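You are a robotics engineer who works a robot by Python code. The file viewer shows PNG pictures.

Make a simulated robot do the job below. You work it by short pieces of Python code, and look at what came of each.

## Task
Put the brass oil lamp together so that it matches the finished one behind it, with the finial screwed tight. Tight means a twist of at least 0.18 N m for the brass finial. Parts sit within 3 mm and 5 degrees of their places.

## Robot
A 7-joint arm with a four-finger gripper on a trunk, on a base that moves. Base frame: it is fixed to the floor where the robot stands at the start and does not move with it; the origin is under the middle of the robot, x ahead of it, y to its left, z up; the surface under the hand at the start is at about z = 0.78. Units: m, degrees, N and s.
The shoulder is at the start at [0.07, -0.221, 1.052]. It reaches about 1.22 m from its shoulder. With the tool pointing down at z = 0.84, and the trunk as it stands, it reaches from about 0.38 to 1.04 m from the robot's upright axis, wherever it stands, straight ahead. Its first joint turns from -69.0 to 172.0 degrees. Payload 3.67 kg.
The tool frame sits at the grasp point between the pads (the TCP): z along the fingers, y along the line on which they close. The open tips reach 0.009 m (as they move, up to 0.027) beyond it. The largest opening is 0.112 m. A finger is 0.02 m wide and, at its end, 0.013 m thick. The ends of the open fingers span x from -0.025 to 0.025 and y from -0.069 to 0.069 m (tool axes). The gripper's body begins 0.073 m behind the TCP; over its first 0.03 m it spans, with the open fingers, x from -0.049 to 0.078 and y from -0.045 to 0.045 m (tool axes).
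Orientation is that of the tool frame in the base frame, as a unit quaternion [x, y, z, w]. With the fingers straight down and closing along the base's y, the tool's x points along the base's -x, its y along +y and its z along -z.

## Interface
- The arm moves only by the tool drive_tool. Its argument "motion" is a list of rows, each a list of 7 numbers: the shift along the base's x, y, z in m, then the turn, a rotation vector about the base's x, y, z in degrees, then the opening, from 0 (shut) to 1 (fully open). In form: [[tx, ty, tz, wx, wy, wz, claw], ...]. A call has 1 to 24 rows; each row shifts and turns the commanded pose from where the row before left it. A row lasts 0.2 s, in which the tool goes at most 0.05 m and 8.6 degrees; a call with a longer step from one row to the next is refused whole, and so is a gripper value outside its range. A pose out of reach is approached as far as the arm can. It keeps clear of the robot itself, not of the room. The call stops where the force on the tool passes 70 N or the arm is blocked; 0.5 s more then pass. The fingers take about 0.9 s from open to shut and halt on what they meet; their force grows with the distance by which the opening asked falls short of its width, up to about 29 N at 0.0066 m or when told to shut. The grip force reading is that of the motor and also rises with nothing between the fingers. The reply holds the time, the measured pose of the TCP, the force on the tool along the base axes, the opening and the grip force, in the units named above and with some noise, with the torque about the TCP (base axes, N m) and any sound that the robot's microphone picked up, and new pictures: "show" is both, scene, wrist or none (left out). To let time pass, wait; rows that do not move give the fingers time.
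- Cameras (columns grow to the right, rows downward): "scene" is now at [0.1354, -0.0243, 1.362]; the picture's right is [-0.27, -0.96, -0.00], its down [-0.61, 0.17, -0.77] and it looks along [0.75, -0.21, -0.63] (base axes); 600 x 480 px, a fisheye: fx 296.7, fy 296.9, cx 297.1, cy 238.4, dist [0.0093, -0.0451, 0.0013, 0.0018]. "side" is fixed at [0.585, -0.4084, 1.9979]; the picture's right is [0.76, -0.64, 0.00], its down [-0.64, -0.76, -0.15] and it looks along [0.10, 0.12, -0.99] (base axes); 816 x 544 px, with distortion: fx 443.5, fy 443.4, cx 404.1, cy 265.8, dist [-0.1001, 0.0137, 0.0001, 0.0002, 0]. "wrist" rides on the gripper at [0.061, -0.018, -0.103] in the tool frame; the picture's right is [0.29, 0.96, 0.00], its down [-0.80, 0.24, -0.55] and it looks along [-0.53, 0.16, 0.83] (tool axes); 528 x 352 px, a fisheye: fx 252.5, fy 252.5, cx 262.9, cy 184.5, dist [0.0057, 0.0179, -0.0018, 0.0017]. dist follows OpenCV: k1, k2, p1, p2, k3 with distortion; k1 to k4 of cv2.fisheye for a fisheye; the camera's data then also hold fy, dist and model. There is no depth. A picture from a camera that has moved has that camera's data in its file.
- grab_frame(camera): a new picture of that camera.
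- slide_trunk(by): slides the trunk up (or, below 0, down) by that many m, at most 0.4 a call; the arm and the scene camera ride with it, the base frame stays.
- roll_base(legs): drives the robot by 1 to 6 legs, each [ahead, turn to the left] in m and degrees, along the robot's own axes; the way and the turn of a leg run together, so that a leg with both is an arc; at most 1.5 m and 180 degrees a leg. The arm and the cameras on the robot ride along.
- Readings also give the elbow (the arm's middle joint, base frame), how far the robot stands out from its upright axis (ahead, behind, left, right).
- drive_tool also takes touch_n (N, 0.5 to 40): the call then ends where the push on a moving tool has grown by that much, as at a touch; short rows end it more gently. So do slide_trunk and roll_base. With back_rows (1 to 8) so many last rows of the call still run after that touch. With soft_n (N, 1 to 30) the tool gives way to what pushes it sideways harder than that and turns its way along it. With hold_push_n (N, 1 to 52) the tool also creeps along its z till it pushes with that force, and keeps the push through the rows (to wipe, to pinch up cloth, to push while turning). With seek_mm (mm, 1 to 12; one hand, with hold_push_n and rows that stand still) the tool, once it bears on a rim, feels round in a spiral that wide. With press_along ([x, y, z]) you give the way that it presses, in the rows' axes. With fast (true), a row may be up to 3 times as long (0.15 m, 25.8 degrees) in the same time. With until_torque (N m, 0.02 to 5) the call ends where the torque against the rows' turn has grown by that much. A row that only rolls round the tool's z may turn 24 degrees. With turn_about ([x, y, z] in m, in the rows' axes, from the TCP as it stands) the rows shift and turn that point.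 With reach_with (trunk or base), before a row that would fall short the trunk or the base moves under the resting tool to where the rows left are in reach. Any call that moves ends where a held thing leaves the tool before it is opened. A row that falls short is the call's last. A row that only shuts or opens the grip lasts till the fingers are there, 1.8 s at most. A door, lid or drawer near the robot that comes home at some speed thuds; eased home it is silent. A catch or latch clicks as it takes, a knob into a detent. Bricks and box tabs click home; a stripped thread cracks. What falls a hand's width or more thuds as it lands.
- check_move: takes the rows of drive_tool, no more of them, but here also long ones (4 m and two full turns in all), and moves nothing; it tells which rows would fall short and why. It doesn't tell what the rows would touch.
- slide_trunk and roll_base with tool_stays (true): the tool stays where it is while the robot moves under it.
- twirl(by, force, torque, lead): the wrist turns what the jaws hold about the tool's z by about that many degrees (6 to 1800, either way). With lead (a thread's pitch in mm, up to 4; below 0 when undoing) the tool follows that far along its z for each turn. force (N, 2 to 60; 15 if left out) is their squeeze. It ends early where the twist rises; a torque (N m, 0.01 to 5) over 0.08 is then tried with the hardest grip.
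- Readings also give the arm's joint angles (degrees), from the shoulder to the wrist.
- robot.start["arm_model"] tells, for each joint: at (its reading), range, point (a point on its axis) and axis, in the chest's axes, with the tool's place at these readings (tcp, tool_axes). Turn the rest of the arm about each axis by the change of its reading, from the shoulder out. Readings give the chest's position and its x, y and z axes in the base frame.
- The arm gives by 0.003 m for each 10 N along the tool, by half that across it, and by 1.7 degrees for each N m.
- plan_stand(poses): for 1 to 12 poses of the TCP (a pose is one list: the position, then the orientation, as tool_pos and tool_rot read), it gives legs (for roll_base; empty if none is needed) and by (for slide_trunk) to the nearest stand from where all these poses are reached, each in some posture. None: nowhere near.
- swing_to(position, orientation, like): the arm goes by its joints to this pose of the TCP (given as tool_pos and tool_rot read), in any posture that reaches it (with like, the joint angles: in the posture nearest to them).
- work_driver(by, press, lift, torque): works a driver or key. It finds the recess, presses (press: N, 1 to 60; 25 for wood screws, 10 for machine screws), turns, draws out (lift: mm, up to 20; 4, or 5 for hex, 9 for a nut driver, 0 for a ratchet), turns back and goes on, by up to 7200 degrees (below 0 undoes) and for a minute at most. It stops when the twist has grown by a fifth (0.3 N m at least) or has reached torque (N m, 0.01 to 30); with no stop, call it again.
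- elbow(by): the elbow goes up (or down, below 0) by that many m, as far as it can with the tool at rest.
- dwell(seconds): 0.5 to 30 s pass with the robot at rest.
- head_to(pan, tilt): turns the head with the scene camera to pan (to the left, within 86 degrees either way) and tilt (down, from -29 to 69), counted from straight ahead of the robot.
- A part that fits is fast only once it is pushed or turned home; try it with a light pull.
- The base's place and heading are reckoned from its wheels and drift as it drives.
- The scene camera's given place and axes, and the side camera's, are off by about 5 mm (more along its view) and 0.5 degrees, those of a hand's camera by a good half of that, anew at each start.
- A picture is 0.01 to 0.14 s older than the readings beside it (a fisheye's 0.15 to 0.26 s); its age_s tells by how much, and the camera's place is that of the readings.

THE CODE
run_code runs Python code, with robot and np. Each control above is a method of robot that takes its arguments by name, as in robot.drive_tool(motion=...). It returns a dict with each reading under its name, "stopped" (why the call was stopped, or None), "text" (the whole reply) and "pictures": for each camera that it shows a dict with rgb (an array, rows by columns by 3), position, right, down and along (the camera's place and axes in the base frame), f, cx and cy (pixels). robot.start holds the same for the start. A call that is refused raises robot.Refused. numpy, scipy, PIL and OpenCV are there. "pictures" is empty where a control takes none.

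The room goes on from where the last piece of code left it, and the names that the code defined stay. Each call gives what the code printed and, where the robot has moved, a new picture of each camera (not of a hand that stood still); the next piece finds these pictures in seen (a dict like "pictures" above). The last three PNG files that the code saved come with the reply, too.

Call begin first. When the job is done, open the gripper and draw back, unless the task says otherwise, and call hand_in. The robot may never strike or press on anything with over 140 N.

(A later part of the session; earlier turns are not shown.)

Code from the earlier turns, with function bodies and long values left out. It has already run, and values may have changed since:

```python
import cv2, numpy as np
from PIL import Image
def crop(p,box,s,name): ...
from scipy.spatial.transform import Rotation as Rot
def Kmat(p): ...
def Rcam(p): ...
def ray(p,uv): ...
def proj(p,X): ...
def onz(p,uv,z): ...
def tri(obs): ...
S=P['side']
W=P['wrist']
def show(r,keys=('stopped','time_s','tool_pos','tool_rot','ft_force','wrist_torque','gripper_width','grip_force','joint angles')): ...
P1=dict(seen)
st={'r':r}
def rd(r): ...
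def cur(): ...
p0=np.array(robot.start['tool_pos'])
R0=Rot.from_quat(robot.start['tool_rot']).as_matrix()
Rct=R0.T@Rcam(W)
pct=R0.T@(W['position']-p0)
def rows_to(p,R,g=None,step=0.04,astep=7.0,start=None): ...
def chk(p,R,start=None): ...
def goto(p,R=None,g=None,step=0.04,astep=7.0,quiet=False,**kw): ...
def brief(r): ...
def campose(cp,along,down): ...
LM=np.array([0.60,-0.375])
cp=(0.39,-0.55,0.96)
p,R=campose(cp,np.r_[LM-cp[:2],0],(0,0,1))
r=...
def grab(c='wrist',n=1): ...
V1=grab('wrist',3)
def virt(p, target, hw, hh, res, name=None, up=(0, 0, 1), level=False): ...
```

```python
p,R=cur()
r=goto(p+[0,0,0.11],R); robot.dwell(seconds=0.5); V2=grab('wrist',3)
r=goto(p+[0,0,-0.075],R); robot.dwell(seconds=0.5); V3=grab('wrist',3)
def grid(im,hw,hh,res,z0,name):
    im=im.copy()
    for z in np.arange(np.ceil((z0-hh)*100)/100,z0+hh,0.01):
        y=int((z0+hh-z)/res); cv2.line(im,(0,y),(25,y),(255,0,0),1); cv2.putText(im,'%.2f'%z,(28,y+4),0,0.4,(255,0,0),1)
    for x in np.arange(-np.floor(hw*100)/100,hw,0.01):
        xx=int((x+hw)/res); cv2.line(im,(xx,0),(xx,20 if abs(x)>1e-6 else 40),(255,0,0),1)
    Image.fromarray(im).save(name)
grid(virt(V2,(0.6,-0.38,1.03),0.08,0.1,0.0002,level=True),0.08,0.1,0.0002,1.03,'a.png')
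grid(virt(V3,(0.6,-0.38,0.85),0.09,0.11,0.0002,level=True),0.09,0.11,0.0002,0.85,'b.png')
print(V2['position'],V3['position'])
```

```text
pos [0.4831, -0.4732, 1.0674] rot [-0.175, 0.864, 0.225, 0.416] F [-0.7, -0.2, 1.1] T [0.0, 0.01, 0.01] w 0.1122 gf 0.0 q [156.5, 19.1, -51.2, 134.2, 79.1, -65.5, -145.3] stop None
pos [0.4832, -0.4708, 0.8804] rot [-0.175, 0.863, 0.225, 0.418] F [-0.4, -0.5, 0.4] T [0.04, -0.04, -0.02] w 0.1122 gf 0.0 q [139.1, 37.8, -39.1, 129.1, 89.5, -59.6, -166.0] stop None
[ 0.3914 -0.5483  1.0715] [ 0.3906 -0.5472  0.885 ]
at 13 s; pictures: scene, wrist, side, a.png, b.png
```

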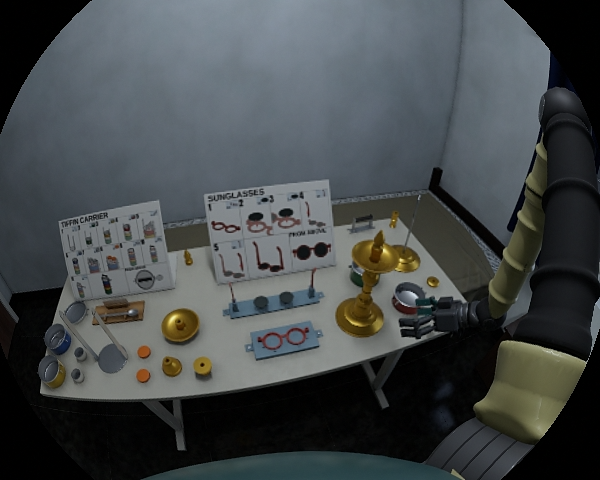

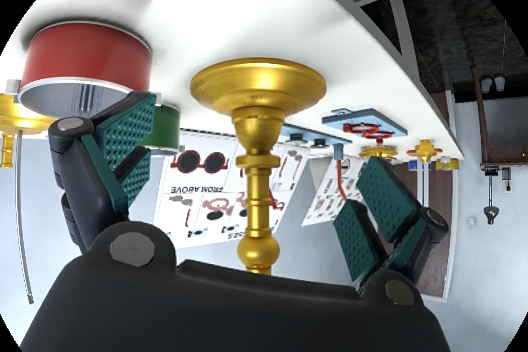

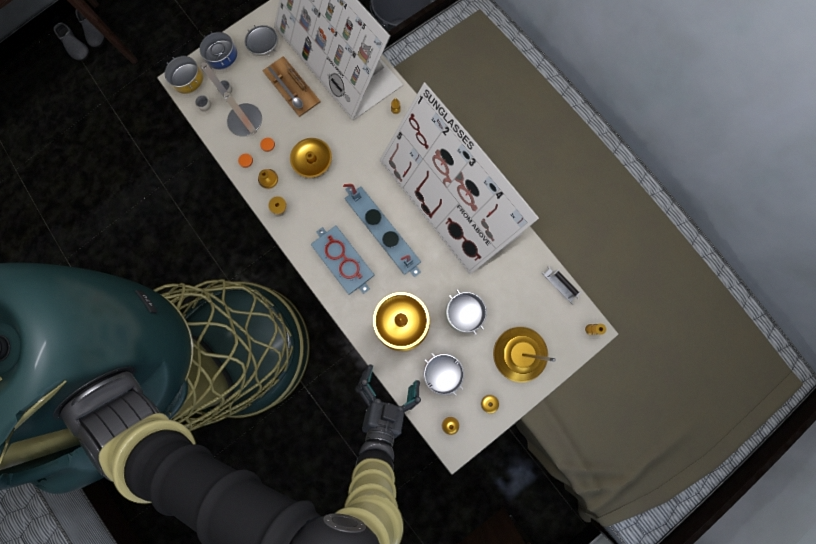

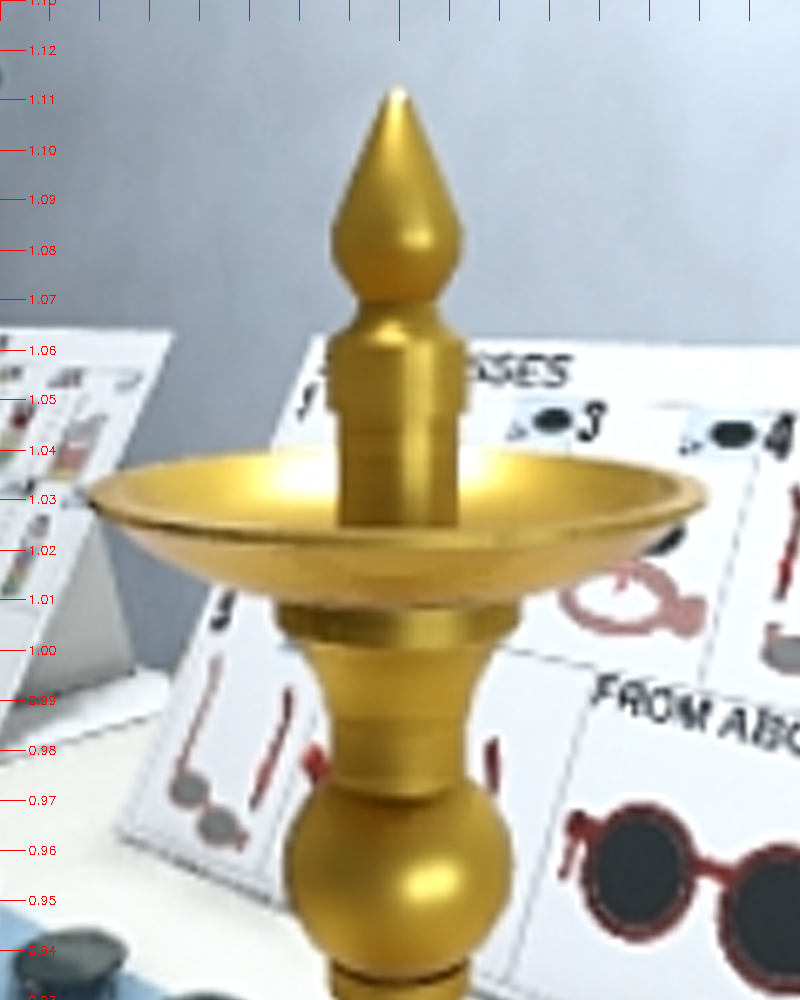

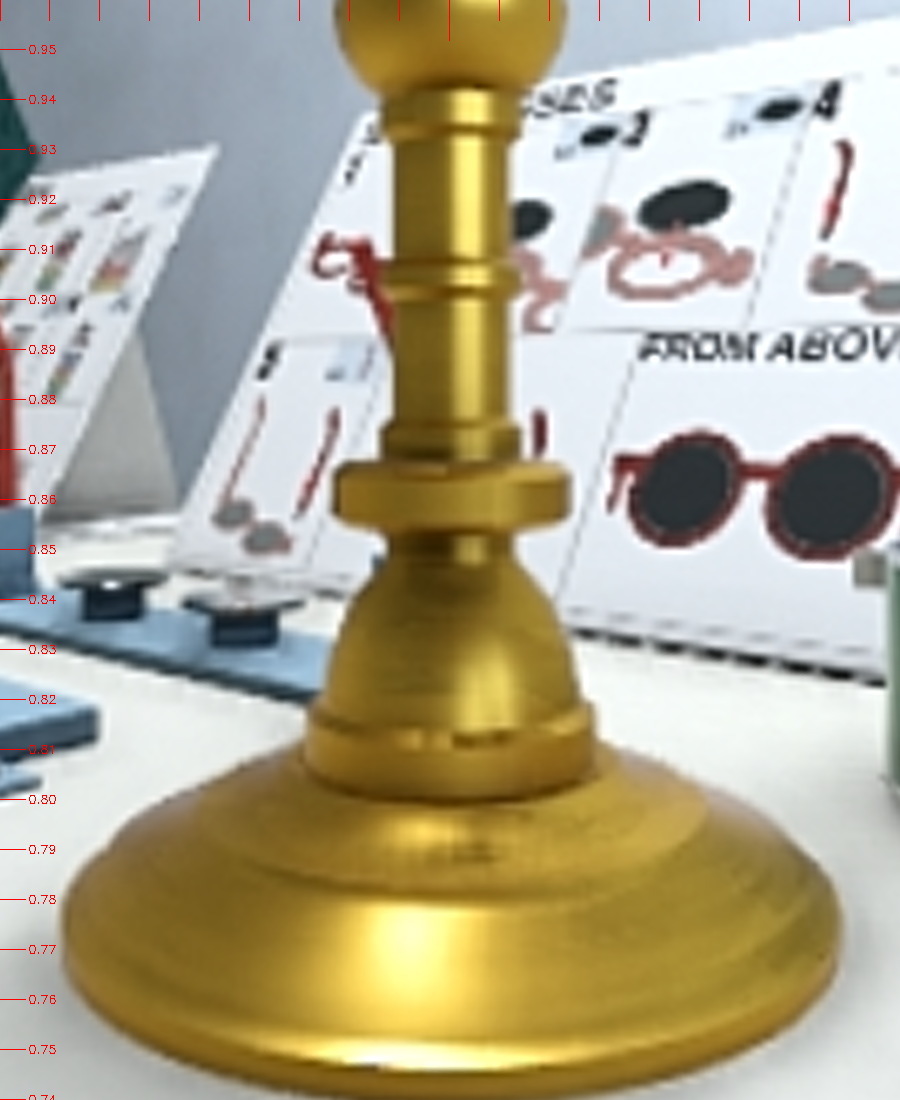

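```python
VIEWS=[V1,V2,V3]
def snap(n=2,wait=0.5):
    rd(robot.dwell(seconds=wait)); v=grab('wrist',n); v['q']=st['r']['joint angles']; v['w']=st['r']['gripper_width']; v['tp']=np.array(st['r']['tool_pos']); VIEWS.append(v); return v
def Rtool(az,th,top=False):
    # tool z points along azimuth az, th degrees off straight down; camera underneath (or on top)
    a=np.radians(az);t=np.radians(th)
    z=np.array([np.cos(a)*np.sin(t),np.sin(a)*np.sin(t),-np.cos(t)])
    y=np.array([-np.sin(a),np.cos(a),0.])
    if top: y=-y
    return Rot.from_matrix(np.array([np.cross(y,z),y,z]).T)
p,R=cur()
r=goto([0.47,-0.50,1.05],R)
R=Rtool(0,55)
print(chk([0.56,-0.67,1.05],R))
r=goto([0.56,-0.67,1.05],R)
r=goto([0.69,-0.67,1.05],R)
V4=snap(3)
grid(virt(V4,(0.792,-0.66,1.04),0.05,0.05,0.0001,level=True),0.05,0.05,0.0001,1.04,'a.png')
```

```text
pos [0.4718, -0.4999, 1.0513] rot [-0.175, 0.864, 0.224, 0.415] F [0.1, -0.6, 0.7] T [0.02, 0.03, 0.0] w 0.1122 gf 0.0 q [154.8, 21.5, -53.7, 132.2, 77.4, -67.3, -146.6] stop None
every row is in reach
pos [0.5606, -0.6674, 1.0491] rot [-0.004, 0.885, 0.003, 0.466] F [1.2, -1.5, 0.1] T [0.0, -0.04, 0.01] w 0.1122 gf 0.0 q [151.1, 23.1, -52.0, 122.9, 109.4, -54.1, -150.7] stop None
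pos [0.6883, -0.6728, 1.0513] rot [-0.001, 0.888, -0.001, 0.461] F [-0.2, 0.5, 0.2] T [0.0, 0.02, -0.01] w 0.1122 gf 0.1 q [144.3, 21.0, -42.2, 111.0, 112.4, -46.5, -141.6] stop None
at 18 s; pictures: scene, wrist, side, a.png
```

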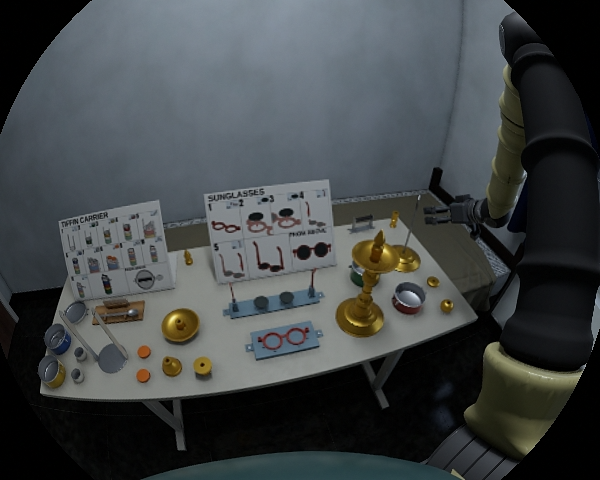

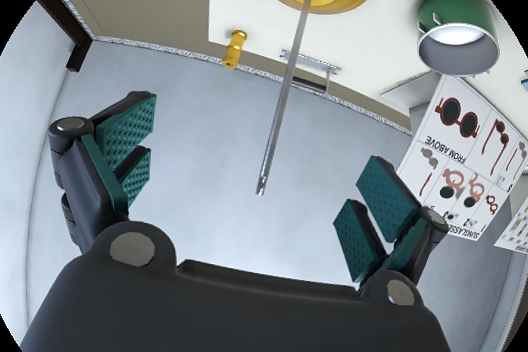

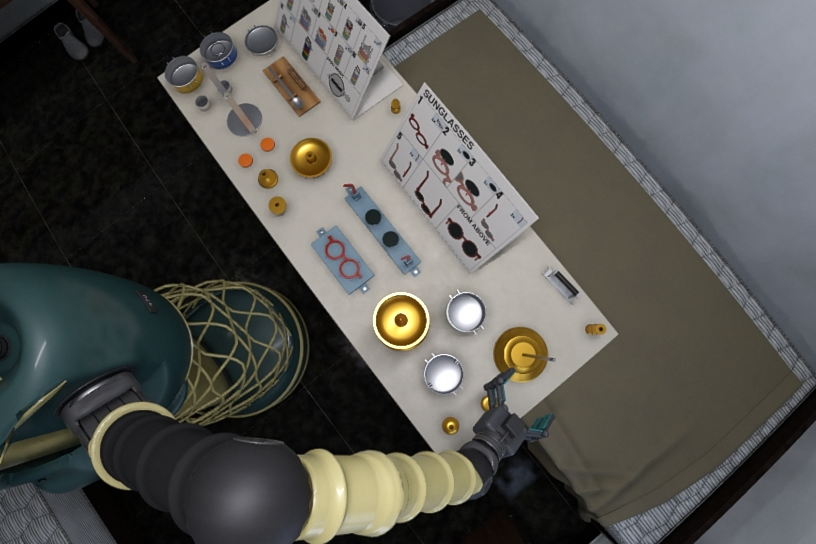

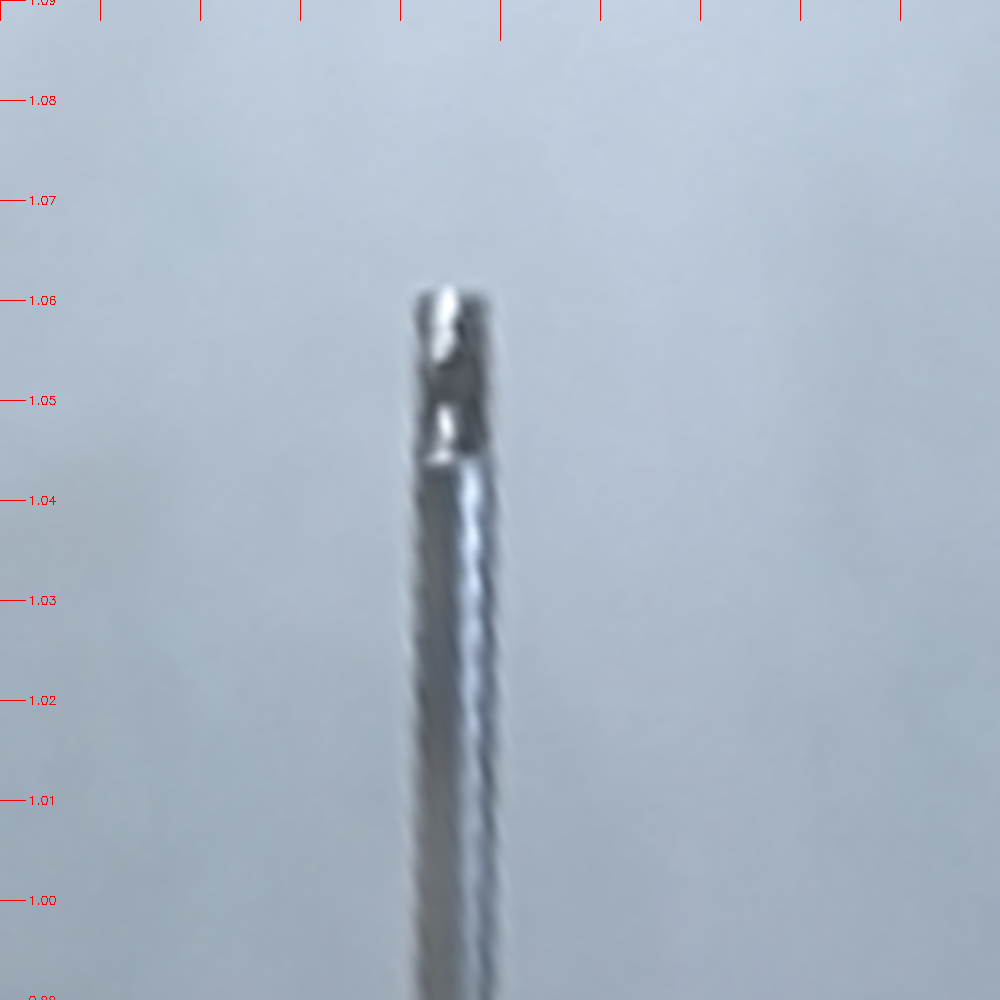

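```python
def settle(p,R,tol=0.0006,n=3,quiet=True):
    for i in range(n):
        rd(robot.drive_tool(motion=[[0,0,0,0,0,0,st['g']]]*2))
        p0,R0=cur()
        if np.linalg.norm(p0-p)<tol and (R*R0.inv()).magnitude()<np.radians(0.3): break
        goto(p,R,quiet=True)
    if not quiet: brief(st['r'])
def go(p,R=None,tol=0.001,**kw):
    p=np.array(p,float)
    if R is None: R=cur()[1]
    r=goto(p,R,quiet=True,**kw)
    if r['stopped'] or 'short' in r['text']: raise RuntimeError('move ended early')
    settle(p,R,tol=tol); brief(st['r']); return st['r']
ROD=np.array([0.792,-0.655])
def azv(az): return np.array([np.cos(np.radians(az)),np.sin(np.radians(az))])
RV=[V4]
for az,th,d,z in [(22,55,0.06,1.06),(22,35,0.06,1.08),(-10,35,0.05,1.09),(-35,40,0.06,1.09)]:
    p=np.r_[ROD-d*azv(az),z];R=Rtool(az,th)
    t=chk(p,R); print(t)
    if 'every' in t:
        go(p,R); RV.append(snap())
Image.fromarray(np.vstack([np.hstack([RV[1]['rgb'],RV[2]['rgb']]),np.hstack([RV[3]['rgb'],RV[-1]['rgb']])])).save('a.png')
```

```text
every row is in reach
pos [0.7375, -0.6787, 1.0593] rot [-0.169, 0.872, 0.088, 0.45] F [0.0, -0.2, 0.5] T [-0.03, 0.01, 0.01] w 0.1122 gf 0.1 q [140.2, 25.7, -40.8, 96.1, 87.4, -57.6, -132.1] stop None
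every row is in reach
pos [0.7344, -0.6773, 1.0807] rot [-0.18, 0.937, 0.058, 0.295] F [0.1, 0.2, -0.3] T [0.02, -0.01, 0.01] w 0.1122 gf 0.2 q [135.5, 14.0, -47.8, 92.4, 73.8, -57.7, -112.8] stop None
every row is in reach
pos [0.7427, -0.6451, 1.091] rot [0.085, 0.95, -0.027, 0.298] F [0.3, -0.3, -0.8] T [0.01, 0.01, 0.01] w 0.1122 gf 0.0 q [135.6, 2.4, -48.2, 102.8, 88.1, -40.9, -92.2] stop None
every row is in reach
pos [0.7437, -0.6211, 1.09] rot [0.283, 0.896, -0.104, 0.324] F [0.0, -0.5, -0.5] T [0.02, 0.02, -0.05] w 0.1122 gf 0.0 q [134.9, -5.8, -45.6, 108.6, 102.1, -24.5, -78.9] stop None
at 38 s; pictures: scene, wrist, side, a.png
```

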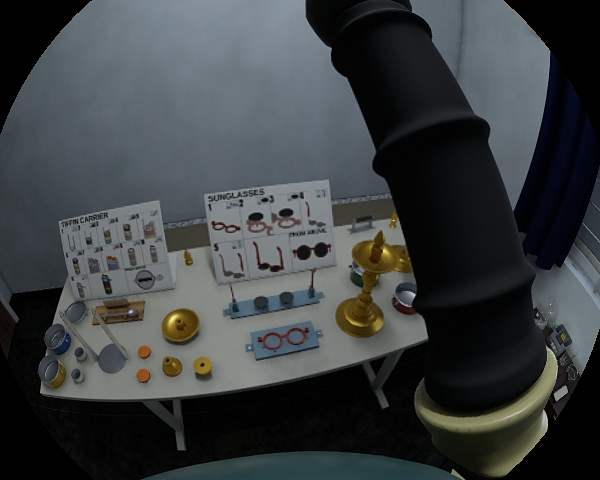

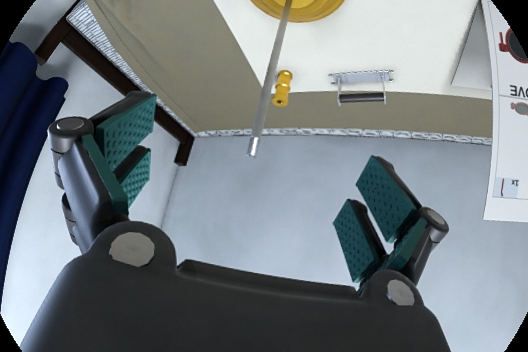

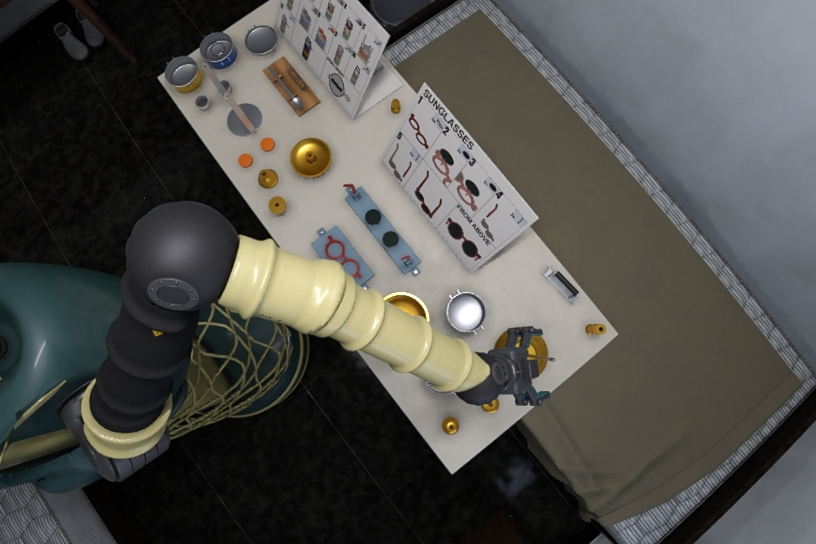

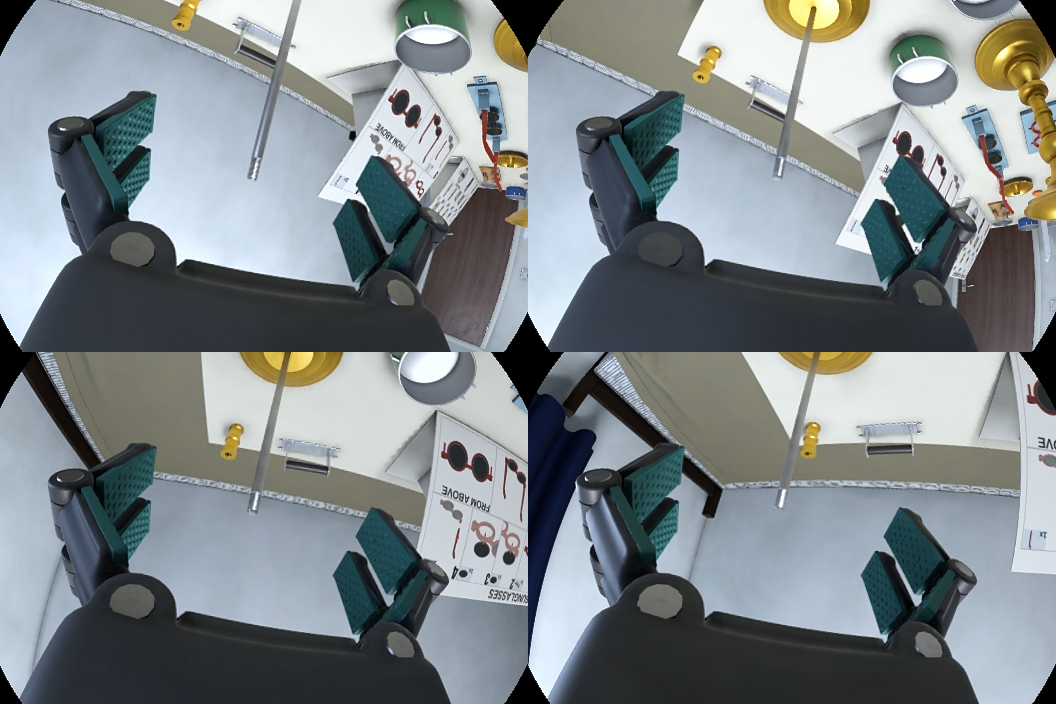

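```python
go([0.74,-0.63,1.13],Rtool(-20,10))
for az in [0,75,0,-90,-180,-90]:
    p=np.r_[ROD,1.115];R=Rtool(az,0)
    t=chk(p,R)
    if 'every' in t:
        go(p,R); RV.append(snap())
    else: print(t)
Image.fromarray(np.vstack([np.hstack([RV[5]['rgb'],RV[6]['rgb']]),np.hstack([RV[8]['rgb'],RV[9]['rgb']])])).save('a.png')
```

```text
pos [0.7418, -0.6294, 1.1292] rot [0.174, 0.981, -0.014, 0.086] F [-0.4, -0.2, -0.6] T [-0.03, 0.0, -0.02] w 0.1122 gf 0.0 q [129.2, -3.4, -56.2, 89.6, 54.7, -59.9, -48.3] stop None
pos [0.7928, -0.6555, 1.1153] rot [-0.003, 1.0, -0.001, -0.001] F [0.4, 0.6, 0.6] T [-0.02, 0.0, 0.01] w 0.1122 gf 0.1 q [122.8, 3.2, -54.9, 71.9, 44.8, -71.5, -57.1] stop None
pos [0.7914, -0.657, 1.1139] rot [-0.608, 0.794, -0.001, 0.001] F [-0.2, -0.4, -0.5] T [0.0, 0.01, 0.01] w 0.1122 gf 0.1 q [129.8, 9.4, -42.1, 72.1, 28.8, -65.2, -123.1] stop None
pos [0.7924, -0.6553, 1.1148] rot [0.0, 1.0, 0.0, 0.0] F [0.5, -0.8, -0.4] T [-0.02, 0.04, 0.01] w 0.1122 gf 0.1 q [123.0, 3.4, -54.6, 72.0, 44.5, -71.4, -56.7] stop None
pos [0.7918, -0.6557, 1.1147] rot [0.709, 0.706, -0.001, 0.0] F [0.0, -0.3, -0.2] T [-0.03, -0.04, -0.01] w 0.1122 gf 0.2 q [115.1, -1.1, -67.7, 72.1, 58.9, -79.1, 27.4] stop None
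pos [0.7936, -0.6559, 1.1138] rot [1.0, -0.002, 0.001, 0.0] F [0.4, 0.0, -0.5] T [-0.01, -0.05, -0.03] w 0.1122 gf 0.1 q [108.9, -2.9, -77.1, 72.0, 68.5, -85.0, 114.2] stop None
pos [0.7925, -0.6553, 1.1139] rot [0.708, 0.706, 0.001, -0.002] F [-0.1, 0.9, 0.0] T [0.0, 0.03, -0.01] w 0.1122 gf 0.0 q [115.1, -1.0, -67.6, 72.0, 58.9, -79.2, 27.3] stop None
at 80 s; pictures: scene, wrist, side, a.png
```

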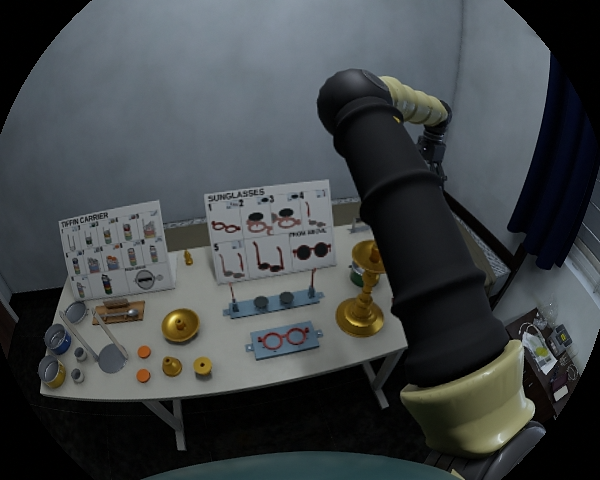

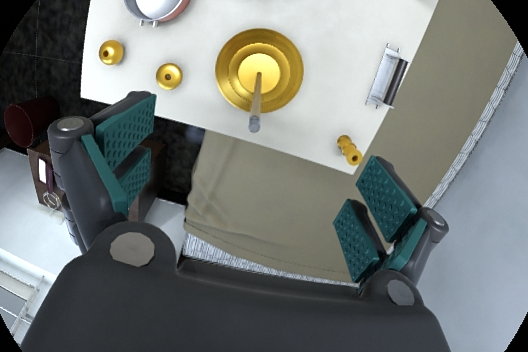

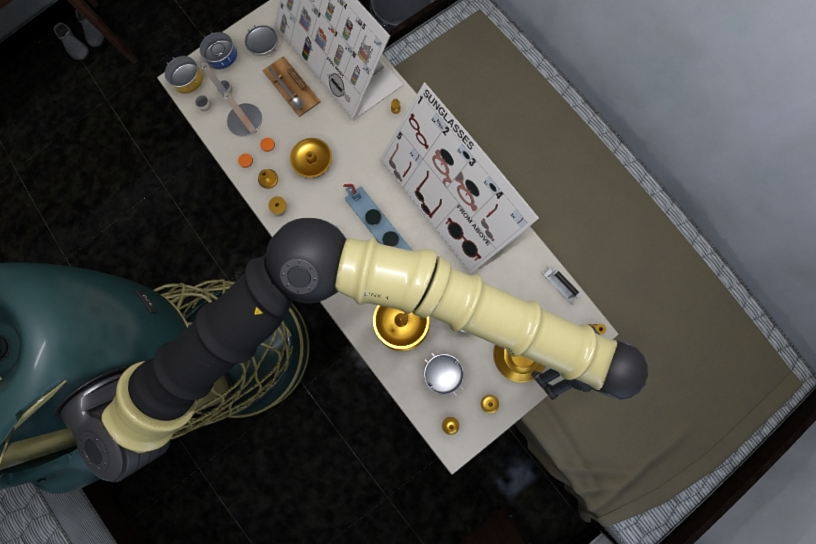

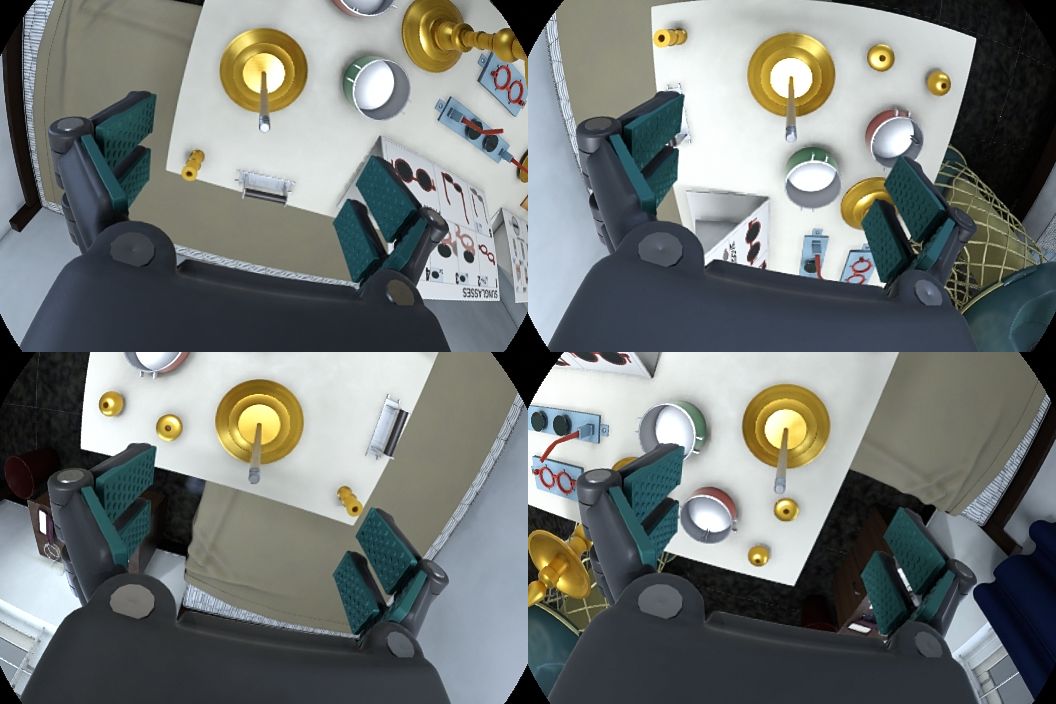

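```python
g=robot.grab_frame(camera='wrist'); print(g.keys()); print(g['text'])
ps=[];qs=[]
for i in range(12):
    g=robot.grab_frame(camera='wrist')['pictures']['wrist']; ps.append(g['position']); qs.append(g['along'])
print(np.std(ps,0),np.std(qs,0))
def tile(p,uv,h=16,s=10):
    M=np.array([[1/s,0,uv[0]-h],[0,1/s,uv[1]-h]])
    im=cv2.warpAffine(p['rgb'],M,(2*h*s,2*h*s),flags=cv2.INTER_CUBIC|cv2.WARP_INVERSE_MAP)
    return im
def montage(ims,nc,name):
    ims=list(ims)
    while len(ims)%nc: ims.append(np.zeros_like(ims[0]))
    Image.fromarray(np.vstack([np.hstack(ims[i:i+nc]) for i in range(0,len(ims),nc)])).save(name)
X0=np.array([0.792,-0.655,1.061])
UV0=[proj(v,X0)[0] for v in RV]
ims=[]
for v,uv in zip(RV,UV0):
    im=tile(v,uv,15,10); cv2.drawMarker(im,(150,150),(255,0,0),0,10); ims.append(im)
montage(ims,4,'a.png')
```

```text
dict_keys(['stopped', 'text', 'taken', 'pictures'])
taken
[0. 0. 0.] [0. 0. 0.]
at 80 s; pictures: a.png
```

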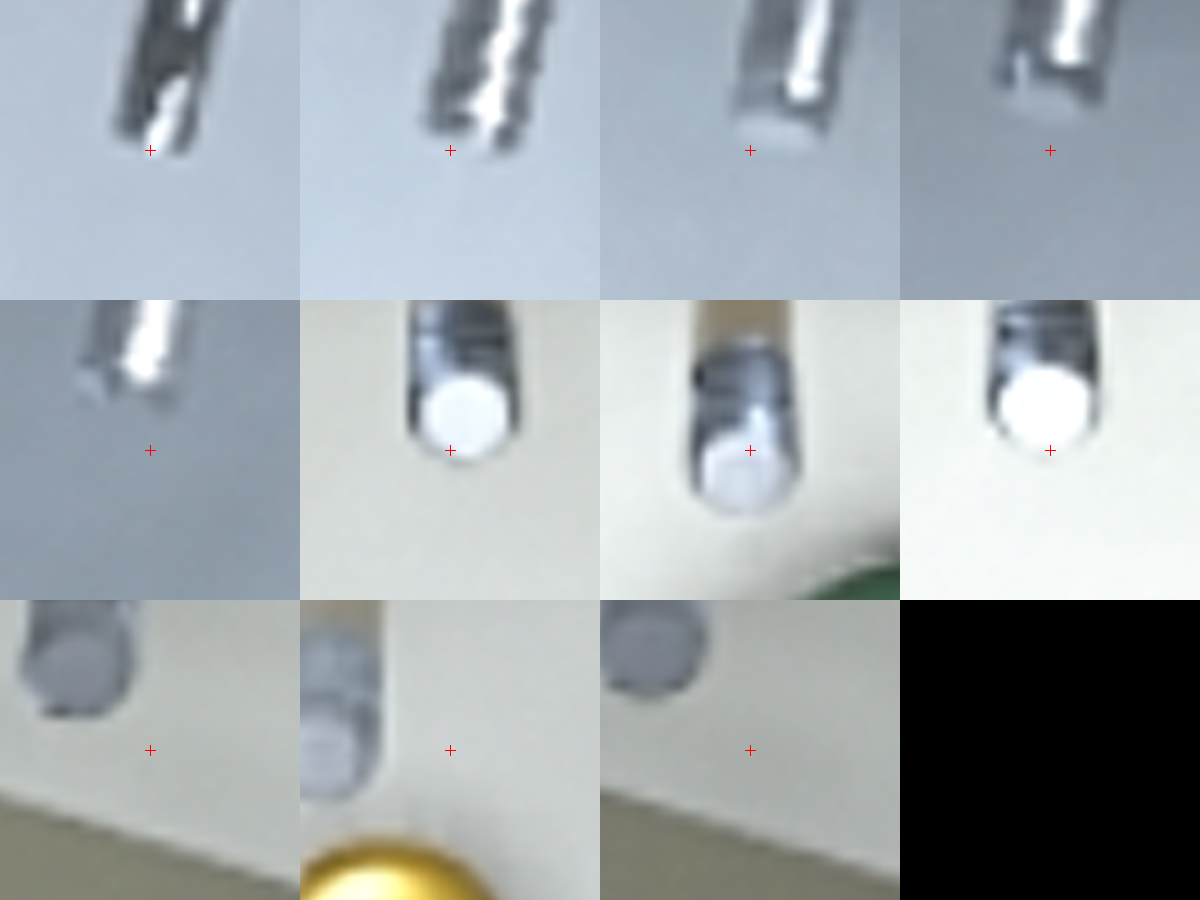

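```python
tp=[];cp=[];al=[];tq=[];ff=[];jj=[]
for i in range(10):
    r=rd(robot.drive_tool(motion=[[0,0,0,0,0,0,1]],show='wrist'))
    tp.append(r['tool_pos']);tq.append(r['tool_rot']);cp.append(r['pictures']['wrist']['position']);al.append(r['pictures']['wrist']['along']);jj.append(r['joint angles'])
    g=robot.grab_frame(camera='wrist')['pictures']['wrist']
    print(r['tool_pos'],r['tool_rot'],cp[-1],g['position'],al[-1],r['joint angles'],r['chest position'],r['robot x, y, heading'])
```

```text
[0.7921, -0.6554, 1.1142] [0.708, 0.706, 0.001, -0.002] [ 0.7726 -0.592   1.2185] [ 0.7726 -0.592   1.2185] [ 0.1568 -0.5273 -0.8351] [115.1, -1.0, -67.6, 72.1, 58.9, -79.2, 27.2] [0.0005, -0.0008, 1.2028] [0.0007, 0.0016, 0.1]
[0.7921, -0.6555, 1.1142] [0.708, 0.706, 0.001, -0.002] [ 0.7726 -0.5921  1.2184] [ 0.7726 -0.5921  1.2184] [ 0.1568 -0.5273 -0.8351] [115.1, -1.0, -67.6, 72.1, 58.9, -79.2, 27.2] [0.0005, -0.0009, 1.2028] [0.0007, 0.0016, 0.1]
[0.7921, -0.6554, 1.1142] [0.708, 0.706, 0.001, -0.002] [ 0.7726 -0.5921  1.2184] [ 0.7726 -0.5921  1.2184] [ 0.1567 -0.5273 -0.8351] [115.1, -1.0, -67.6, 72.1, 58.9, -79.2, 27.2] [0.0005, -0.0009, 1.2028] [0.0007, 0.0016, 0.1]
[0.7921, -0.6554, 1.1141] [0.708, 0.706, 0.001, -0.002] [ 0.7726 -0.5921  1.2184] [ 0.7726 -0.5921  1.2184] [ 0.1567 -0.5273 -0.8351] [115.1, -1.0, -67.6, 72.1, 58.9, -79.2, 27.2] [0.0005, -0.0009, 1.2028] [0.0007, 0.0016, 0.1]
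[0.7921, -0.6554, 1.1141] [0.708, 0.706, 0.001, -0.002] [ 0.7726 -0.5921  1.2184] [ 0.7726 -0.5921  1.2184] [ 0.1567 -0.5273 -0.8351] [115.1, -1.0, -67.6, 72.1, 58.9, -79.2, 27.2] [0.0005, -0.0009, 1.2028] [0.0007, 0.0016, 0.1]
[0.7921, -0.6554, 1.1141] [0.708, 0.706, 0.001, -0.002] [ 0.7726 -0.5921  1.2184] [ 0.7726 -0.5921  1.2184] [ 0.1567 -0.5273 -0.8351] [115.1, -1.0, -67.6, 72.1, 58.9, -79.2, 27.2] [0.0005, -0.0009, 1.2028] [0.0007, 0.0016, 0.1]
[0.7921, -0.6554, 1.1141] [0.708, 0.706, 0.001, -0.002] [ 0.7726 -0.5921  1.2184] [ 0.7726 -0.5921  1.2184] [ 0.1567 -0.5273 -0.8351] [115.1, -1.0, -67.6, 72.1, 58.9, -79.2, 27.2] [0.0005, -0.0009, 1.2028] [0.0007, 0.0016, 0.1]
[0.7921, -0.6554, 1.1142] [0.708, 0.706, 0.001, -0.002] [ 0.7726 -0.5921  1.2184] [ 0.7726 -0.5921  1.2184] [ 0.1567 -0.5273 -0.8351] [115.1, -1.0, -67.6, 72.1, 58.9, -79.2, 27.2] [0.0005, -0.0009, 1.2028] [0.0007, 0.0016, 0.1]
[0.7921, -0.6554, 1.1142] [0.708, 0.706, 0.001, -0.002] [ 0.7726 -0.5921  1.2184] [ 0.7726 -0.5921  1.2184] [ 0.1567 -0.5273 -0.8351] [115.1, -1.0, -67.6, 72.1, 58.9, -79.2, 27.2] [0.0005, -0.0009, 1.2028] [0.0007, 0.0016, 0.1]
[0.7921, -0.6554, 1.1141] [0.708, 0.706, 0.001, -0.002] [ 0.7726 -0.5921  1.2184] [ 0.7726 -0.5921  1.2184] [ 0.1567 -0.5273 -0.8351] [115.1, -1.0, -67.6, 72.1, 58.9, -79.2, 27.2] [0.0005, -0.0009, 1.2028] [0.0007, 0.0016, 0.1]
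at 83 s; pictures: scene, wrist, side
```

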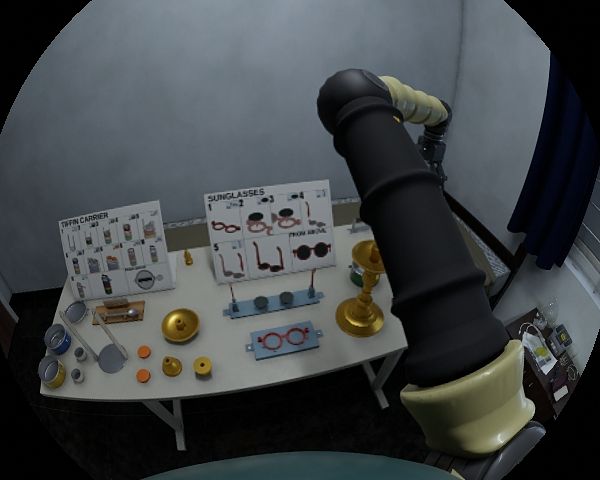

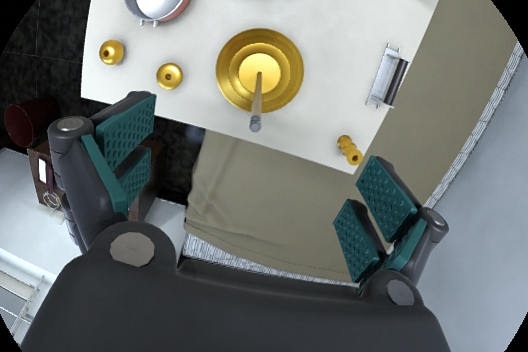

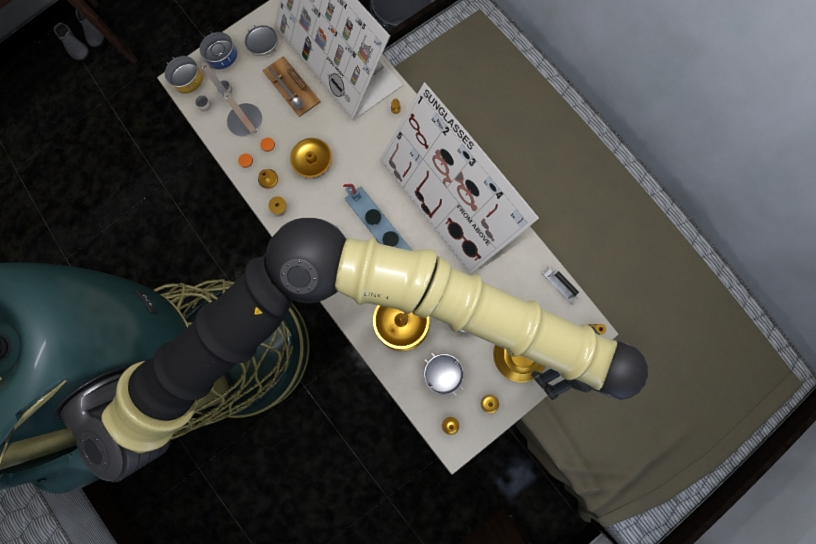

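```python
RV.append(snap())
UV0=[proj(v,X0)[0] for v in RV]
clk=[(152,146),(171,143),(176,128),(140,102),(125,104),(164,116),(143,172),(146,109),(80,70),(20,152),(48,50)]
TIP=[UV0[i]+(np.array(c)-150)/10 for i,c in enumerate(clk)]
for i in (5,7,8,10,11): print(i,RV[i]['tp'],RV[i]['position'],RV[i]['right'],RV[i]['along'],UV0[i],TIP[i] if i<11 else None,RV[i]['q'])
X1=np.array([0.792,-0.655,0.81])
ims=[]
for v in RV:
    uv=proj(v,X1)[0];im=tile(v,uv,30,5); cv2.drawMarker(im,(150,150),(255,0,0),0,10); ims.append(im)
im=tile(RV[11],UV0[11],15,10); cv2.drawMarker(im,(150,150),(255,0,0),0,10); ims[0]=im
montage(ims,4,'a.png')
```

```text
5 [ 0.7928 -0.6555  1.1153] [ 0.7324 -0.6728  1.2203] [-0.2925  0.9563 -0.0019] [ 0.5282  0.1599 -0.8339] [262.739  130.8541] [264.139  127.4541] [122.8, 3.2, -54.9, 71.9, 44.8, -71.5, -57.1]
7 [ 0.7924 -0.6553  1.1148] [ 0.7317 -0.6738  1.2178] [-0.2894  0.9572  0.0001] [ 0.5302  0.1604 -0.8326] [263.6957 132.9538] [263.2957 128.8538] [123.0, 3.4, -54.6, 72.0, 44.5, -71.4, -56.7]
8 [ 0.7918 -0.6557  1.1146] [ 0.7754 -0.5928  1.2174] [ 0.9591  0.2831 -0.0016] [ 0.1555 -0.5318 -0.8325] [260.7395 134.762 ] [253.7395 126.762 ] [115.0, -1.1, -67.7, 72.1, 58.9, -79.1, 27.4]
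10 [ 0.7922 -0.6555  1.1139] [ 0.7727 -0.5922  1.2182] [ 0.9582  0.2861 -0.0008] [ 0.1566 -0.5271 -0.8352] [263.8721 137.4238] [253.6721 127.4238] [115.1, -1.0, -67.6, 72.1, 58.9, -79.2, 27.2]
11 [ 0.7921 -0.6554  1.1141] [ 0.7726 -0.5921  1.2184] [ 0.9582  0.2861 -0.0008] [ 0.1567 -0.5273 -0.8351] [263.971  137.4244] None [115.1, -1.0, -67.6, 72.1, 58.9, -79.2, 27.2]
at 83 s; pictures: scene, wrist, side, a.png
```

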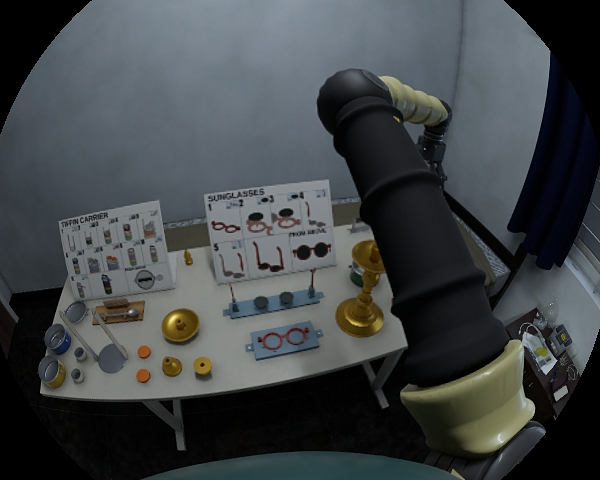

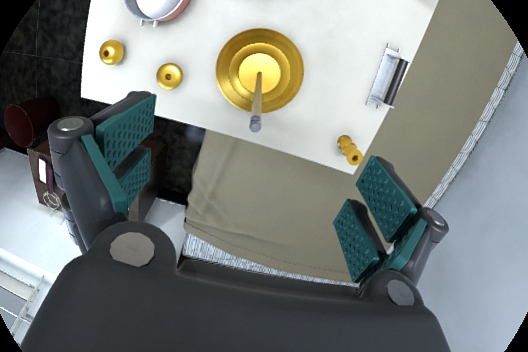

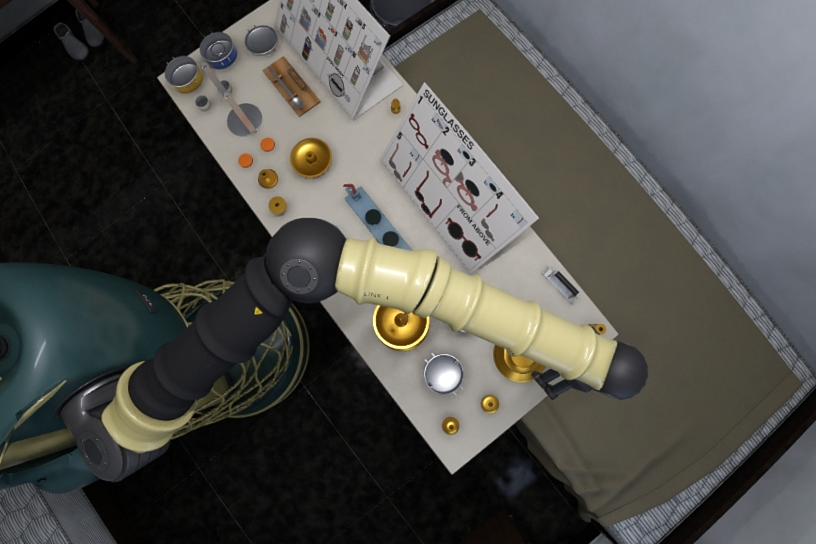

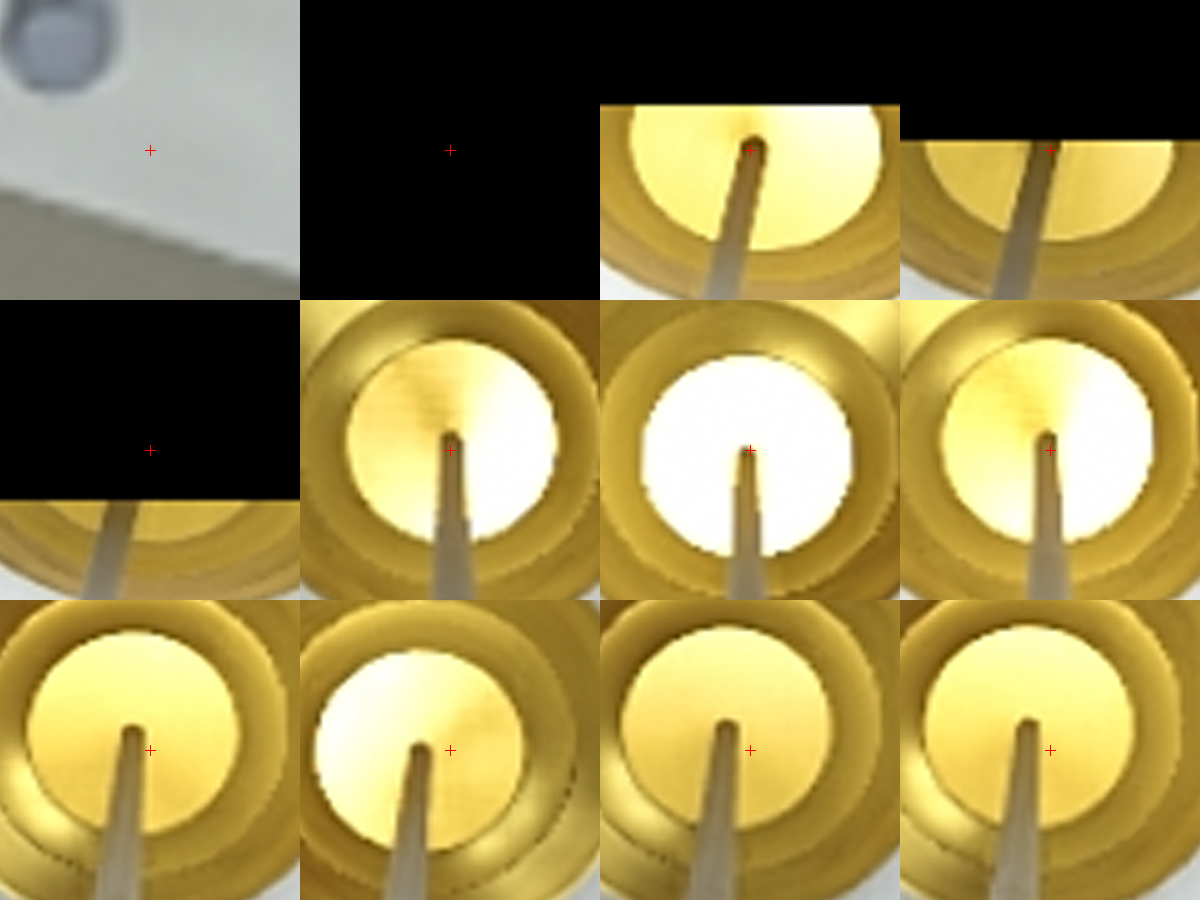

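```python
from scipy.optimize import least_squares
for v in RV:
    Rt=Rcam(v)@Rct.T
    print(Rt.T@(v['position']-v['tp']), Rot.from_matrix(Rt).as_quat())
TIP=TIP[:11]+[UV0[11]+(np.array([58,45])-150)/10]
footc={2:(154,148),5:(151,141),6:(147,155),7:(147,141),8:(133,134),9:(120,152),10:(126,128),11:(128,127)}
FOOT={i:proj(RV[i],X1)[0]+(np.array(c)-150)/5 for i,c in footc.items()}
def camfrom(v,x,mode):
    Rt=Rcam(v)@Rct.T
    o=dict(v)
    o['position']=(v['tp']+Rt@(pct+x[:3])) if mode else v['position']+Rt@x[:3]
    Rc=Rt@Rot.from_rotvec(x[3:6]).as_matrix()@Rct
    o['right'],o['down'],o['along']=Rc.T
    return o
for mode in (0,1):
    def res(x):
        out=[]
        for i,v in enumerate(RV):
            c=camfrom(v,x,mode); out+=list(proj(c,x[6:9])[0]-TIP[i])
        for i in FOOT:
            c=camfrom(RV[i],x,mode); out+=list(proj(c,x[9:12])[0]-FOOT[i])
        return np.r_[out,x[:3]/0.004,x[3:6]/0.008]
    s=least_squares(res,np.r_[np.zeros(6),X0,X1],x_scale=0.001)
    print(mode,s.x,np.sqrt(np.mean(s.fun**2)));print(s.fun[:-6].reshape(-1,2).T.round(1))
```

```text
[ 0.0599 -0.017  -0.1035] [-0.0013  0.8861 -0.0042  0.4635]
[ 0.0607 -0.0182 -0.1047] [-0.1688  0.871   0.0885  0.4528]
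[ 0.059  -0.0173 -0.1032] [-0.181   0.9359  0.0575  0.2966]
[ 0.0622 -0.0184 -0.1036] [ 0.0836  0.95   -0.0272  0.2996]
[ 0.0601 -0.0184 -0.1038] [ 0.2819  0.8959 -0.1062  0.3267]
[ 0.0603 -0.0172 -0.1051] [-0.0034  1.     -0.0013  0.0012]
[ 0.0598 -0.019  -0.1035] [-0.6076  0.7942 -0.0005  0.0021]
[ 0.0603 -0.0183 -0.1033] [-0.0017  1.      0.      0.0021]
[ 0.0623 -0.0168 -0.1031] [ 0.7082  0.706  -0.0023  0.0012]
[ 0.0603 -0.0203 -0.1038] [ 1.     -0.0004 -0.0005 -0.0004]
[ 0.0633 -0.0197 -0.1042] [ 0.7071  0.7071 -0.0007 -0.0009]
[ 0.0633 -0.0197 -0.1043] [ 0.7071  0.7071 -0.0008 -0.0007]
0 [ 0.0002  0.0036 -0.0012 -0.0028 -0.0003 -0.0013  0.7888 -0.651   1.0605  0.7887 -0.6509  0.8099] 0.7677474191131325
[[ 0.1 -0.7 -1.1  1.2  0.3 -0.3 -0.7  1.5 -1.9  0.   1.4  0.4 -0.3 -0.1 -0.4  0.7 -0.8  0.   0.6  0.2]
 [-0.8 -0.6  0.3  1.   0.  -1.5  0.9 -0.9 -1.  -0.1  1.   1.5 -0.3 -0.3  0.6 -0.3 -0.6 -0.1  0.6  0.8]]
1 [ 0.0014  0.0027 -0.0012 -0.003   0.0001 -0.0003  0.7886 -0.6525  1.0601  0.7884 -0.6525  0.8056] 0.5551143967836392
[[ 0.7 -0.9 -0.6  0.7 -0.8  0.2 -0.7  0.4  1.1  0.1  0.5 -0.5 -0.1 -0.  -0.3  0.1  0.4  0.1  0.2 -0.2]
 [-0.5 -0.5  1.3 -1.4  0.7 -0.   0.3 -0.9 -0.4  1.2 -0.2  0.4 -0.1  0.1  0.2 -0.3 -0.3  0.4 -0.   0.2]]
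at 83 s; pictures: none, as the robot has not moved
```

```python
def camfrom(v,x,w=0.7):
    Rt=Rot.from_matrix(Rcam(v)@Rct.T)
    if 'tq' in v:
        Rq=Rot.from_quat(v['tq']); Rt=Rot.from_rotvec(0.5*(Rq*Rt.inv()).as_rotvec())*Rt
    Rt=Rt.as_matrix()
    o=dict(v)
    tp=w*v['tp']+(1-w)*(v['position']-Rt@pct)
    o['position']=tp+Rt@(pct+x[:3]); o['Rt']=Rt; o['tpe']=tp
    Rc=Rt@Rot.from_rotvec(x[3:6]).as_matrix()@Rct
    o['right'],o['down'],o['along']=Rc.T
    return o
for w in (0.5,0.85,0.7):
    def res(x):
        out=[]
        for i,v in enumerate(RV):
            c=camfrom(v,x,w); out+=list(proj(c,x[6:9])[0]-TIP[i])
        for i in FOOT:
            c=camfrom(RV[i],x,w); out+=list(proj(c,x[9:12])[0]-FOOT[i])
        return np.r_[out,x[:3]/0.006,x[3:6]/0.012]
    s=least_squares(res,np.r_[np.zeros(6),X0,X1],x_scale=0.001)
    print(w,s.x,np.sqrt(np.mean(s.fun**2)))
HE=s.x[:6].copy(); ROD=s.x[6:8].copy(); ZTIP=s.x[8]
def cal(v): return camfrom(v,HE)
def snap(n=2,wait=0.5):
    rd(robot.dwell(seconds=wait)); v=grab('wrist',n); r=st['r']
    v.update(q=r['joint angles'],w=r['gripper_width'],tp=np.array(r['tool_pos']),tq=np.array(r['tool_rot'])); VIEWS.append(v); return v
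go([0.66,-0.70,1.115],Rtool(-45,0))
go([0.60,-0.71,0.92],Rtool(-30,0))
A1=snap()
go([0.645,-0.70,0.85],Rtool(-30,0))
A2=snap()
go([0.53,-0.68,0.87],Rtool(-30,0))
A3=snap()
montage([cv2.resize(a['rgb'],None,fx=1.2,fy=1.2,interpolation=cv2.INTER_CUBIC) for a in (A1,A2,A3)],2,'a.png')
```

```text
0.5 [ 0.0008  0.0031 -0.0013 -0.0029 -0.0002 -0.0007  0.7887 -0.6517  1.0603  0.7886 -0.6517  0.8079] 0.509906878498157
0.85 [ 0.0014  0.0028 -0.0018 -0.003  -0.     -0.0002  0.7886 -0.6522  1.0603  0.7885 -0.6523  0.8059] 0.5011354028350163
0.7 [ 0.0011  0.0029 -0.0015 -0.003  -0.0001 -0.0004  0.7887 -0.652   1.0603  0.7885 -0.652   0.8068] 0.4836019697446034
pos [0.6603, -0.7018, 1.1145] rot [0.38, 0.925, 0.001, 0.001] F [-0.9, -0.4, 0.2] T [0.0, 0.0, -0.01] w 0.1122 gf 0.0 q [124.6, 1.6, -64.2, 87.9, 51.6, -69.4, -29.4] stop None
pos [0.5999, -0.71, 0.9199] rot [0.261, 0.965, 0.0, -0.001] F [-0.1, -0.6, -0.1] T [0.03, -0.02, 0.0] w 0.1122 gf 0.1 q [119.2, 9.0, -53.2, 96.3, 57.5, -50.8, -53.3] stop None
pos [0.645, -0.6996, 0.8502] rot [0.26, 0.966, 0.002, 0.002] F [-0.4, -0.4, 0.2] T [0.03, 0.03, 0.02] w 0.1122 gf 0.0 q [112.7, 10.0, -48.8, 90.1, 60.1, -48.9, -49.9] stop None
pos [0.5294, -0.6818, 0.872] rot [0.256, 0.967, 0.002, 0.001] F [0.1, -0.1, -0.3] T [0.07, -0.02, -0.02] w 0.1122 gf 0.1 q [120.7, 11.1, -49.7, 106.3, 63.0, -42.0, -64.0] stop None
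at 104 s; pictures: scene, wrist, side, a.png
```

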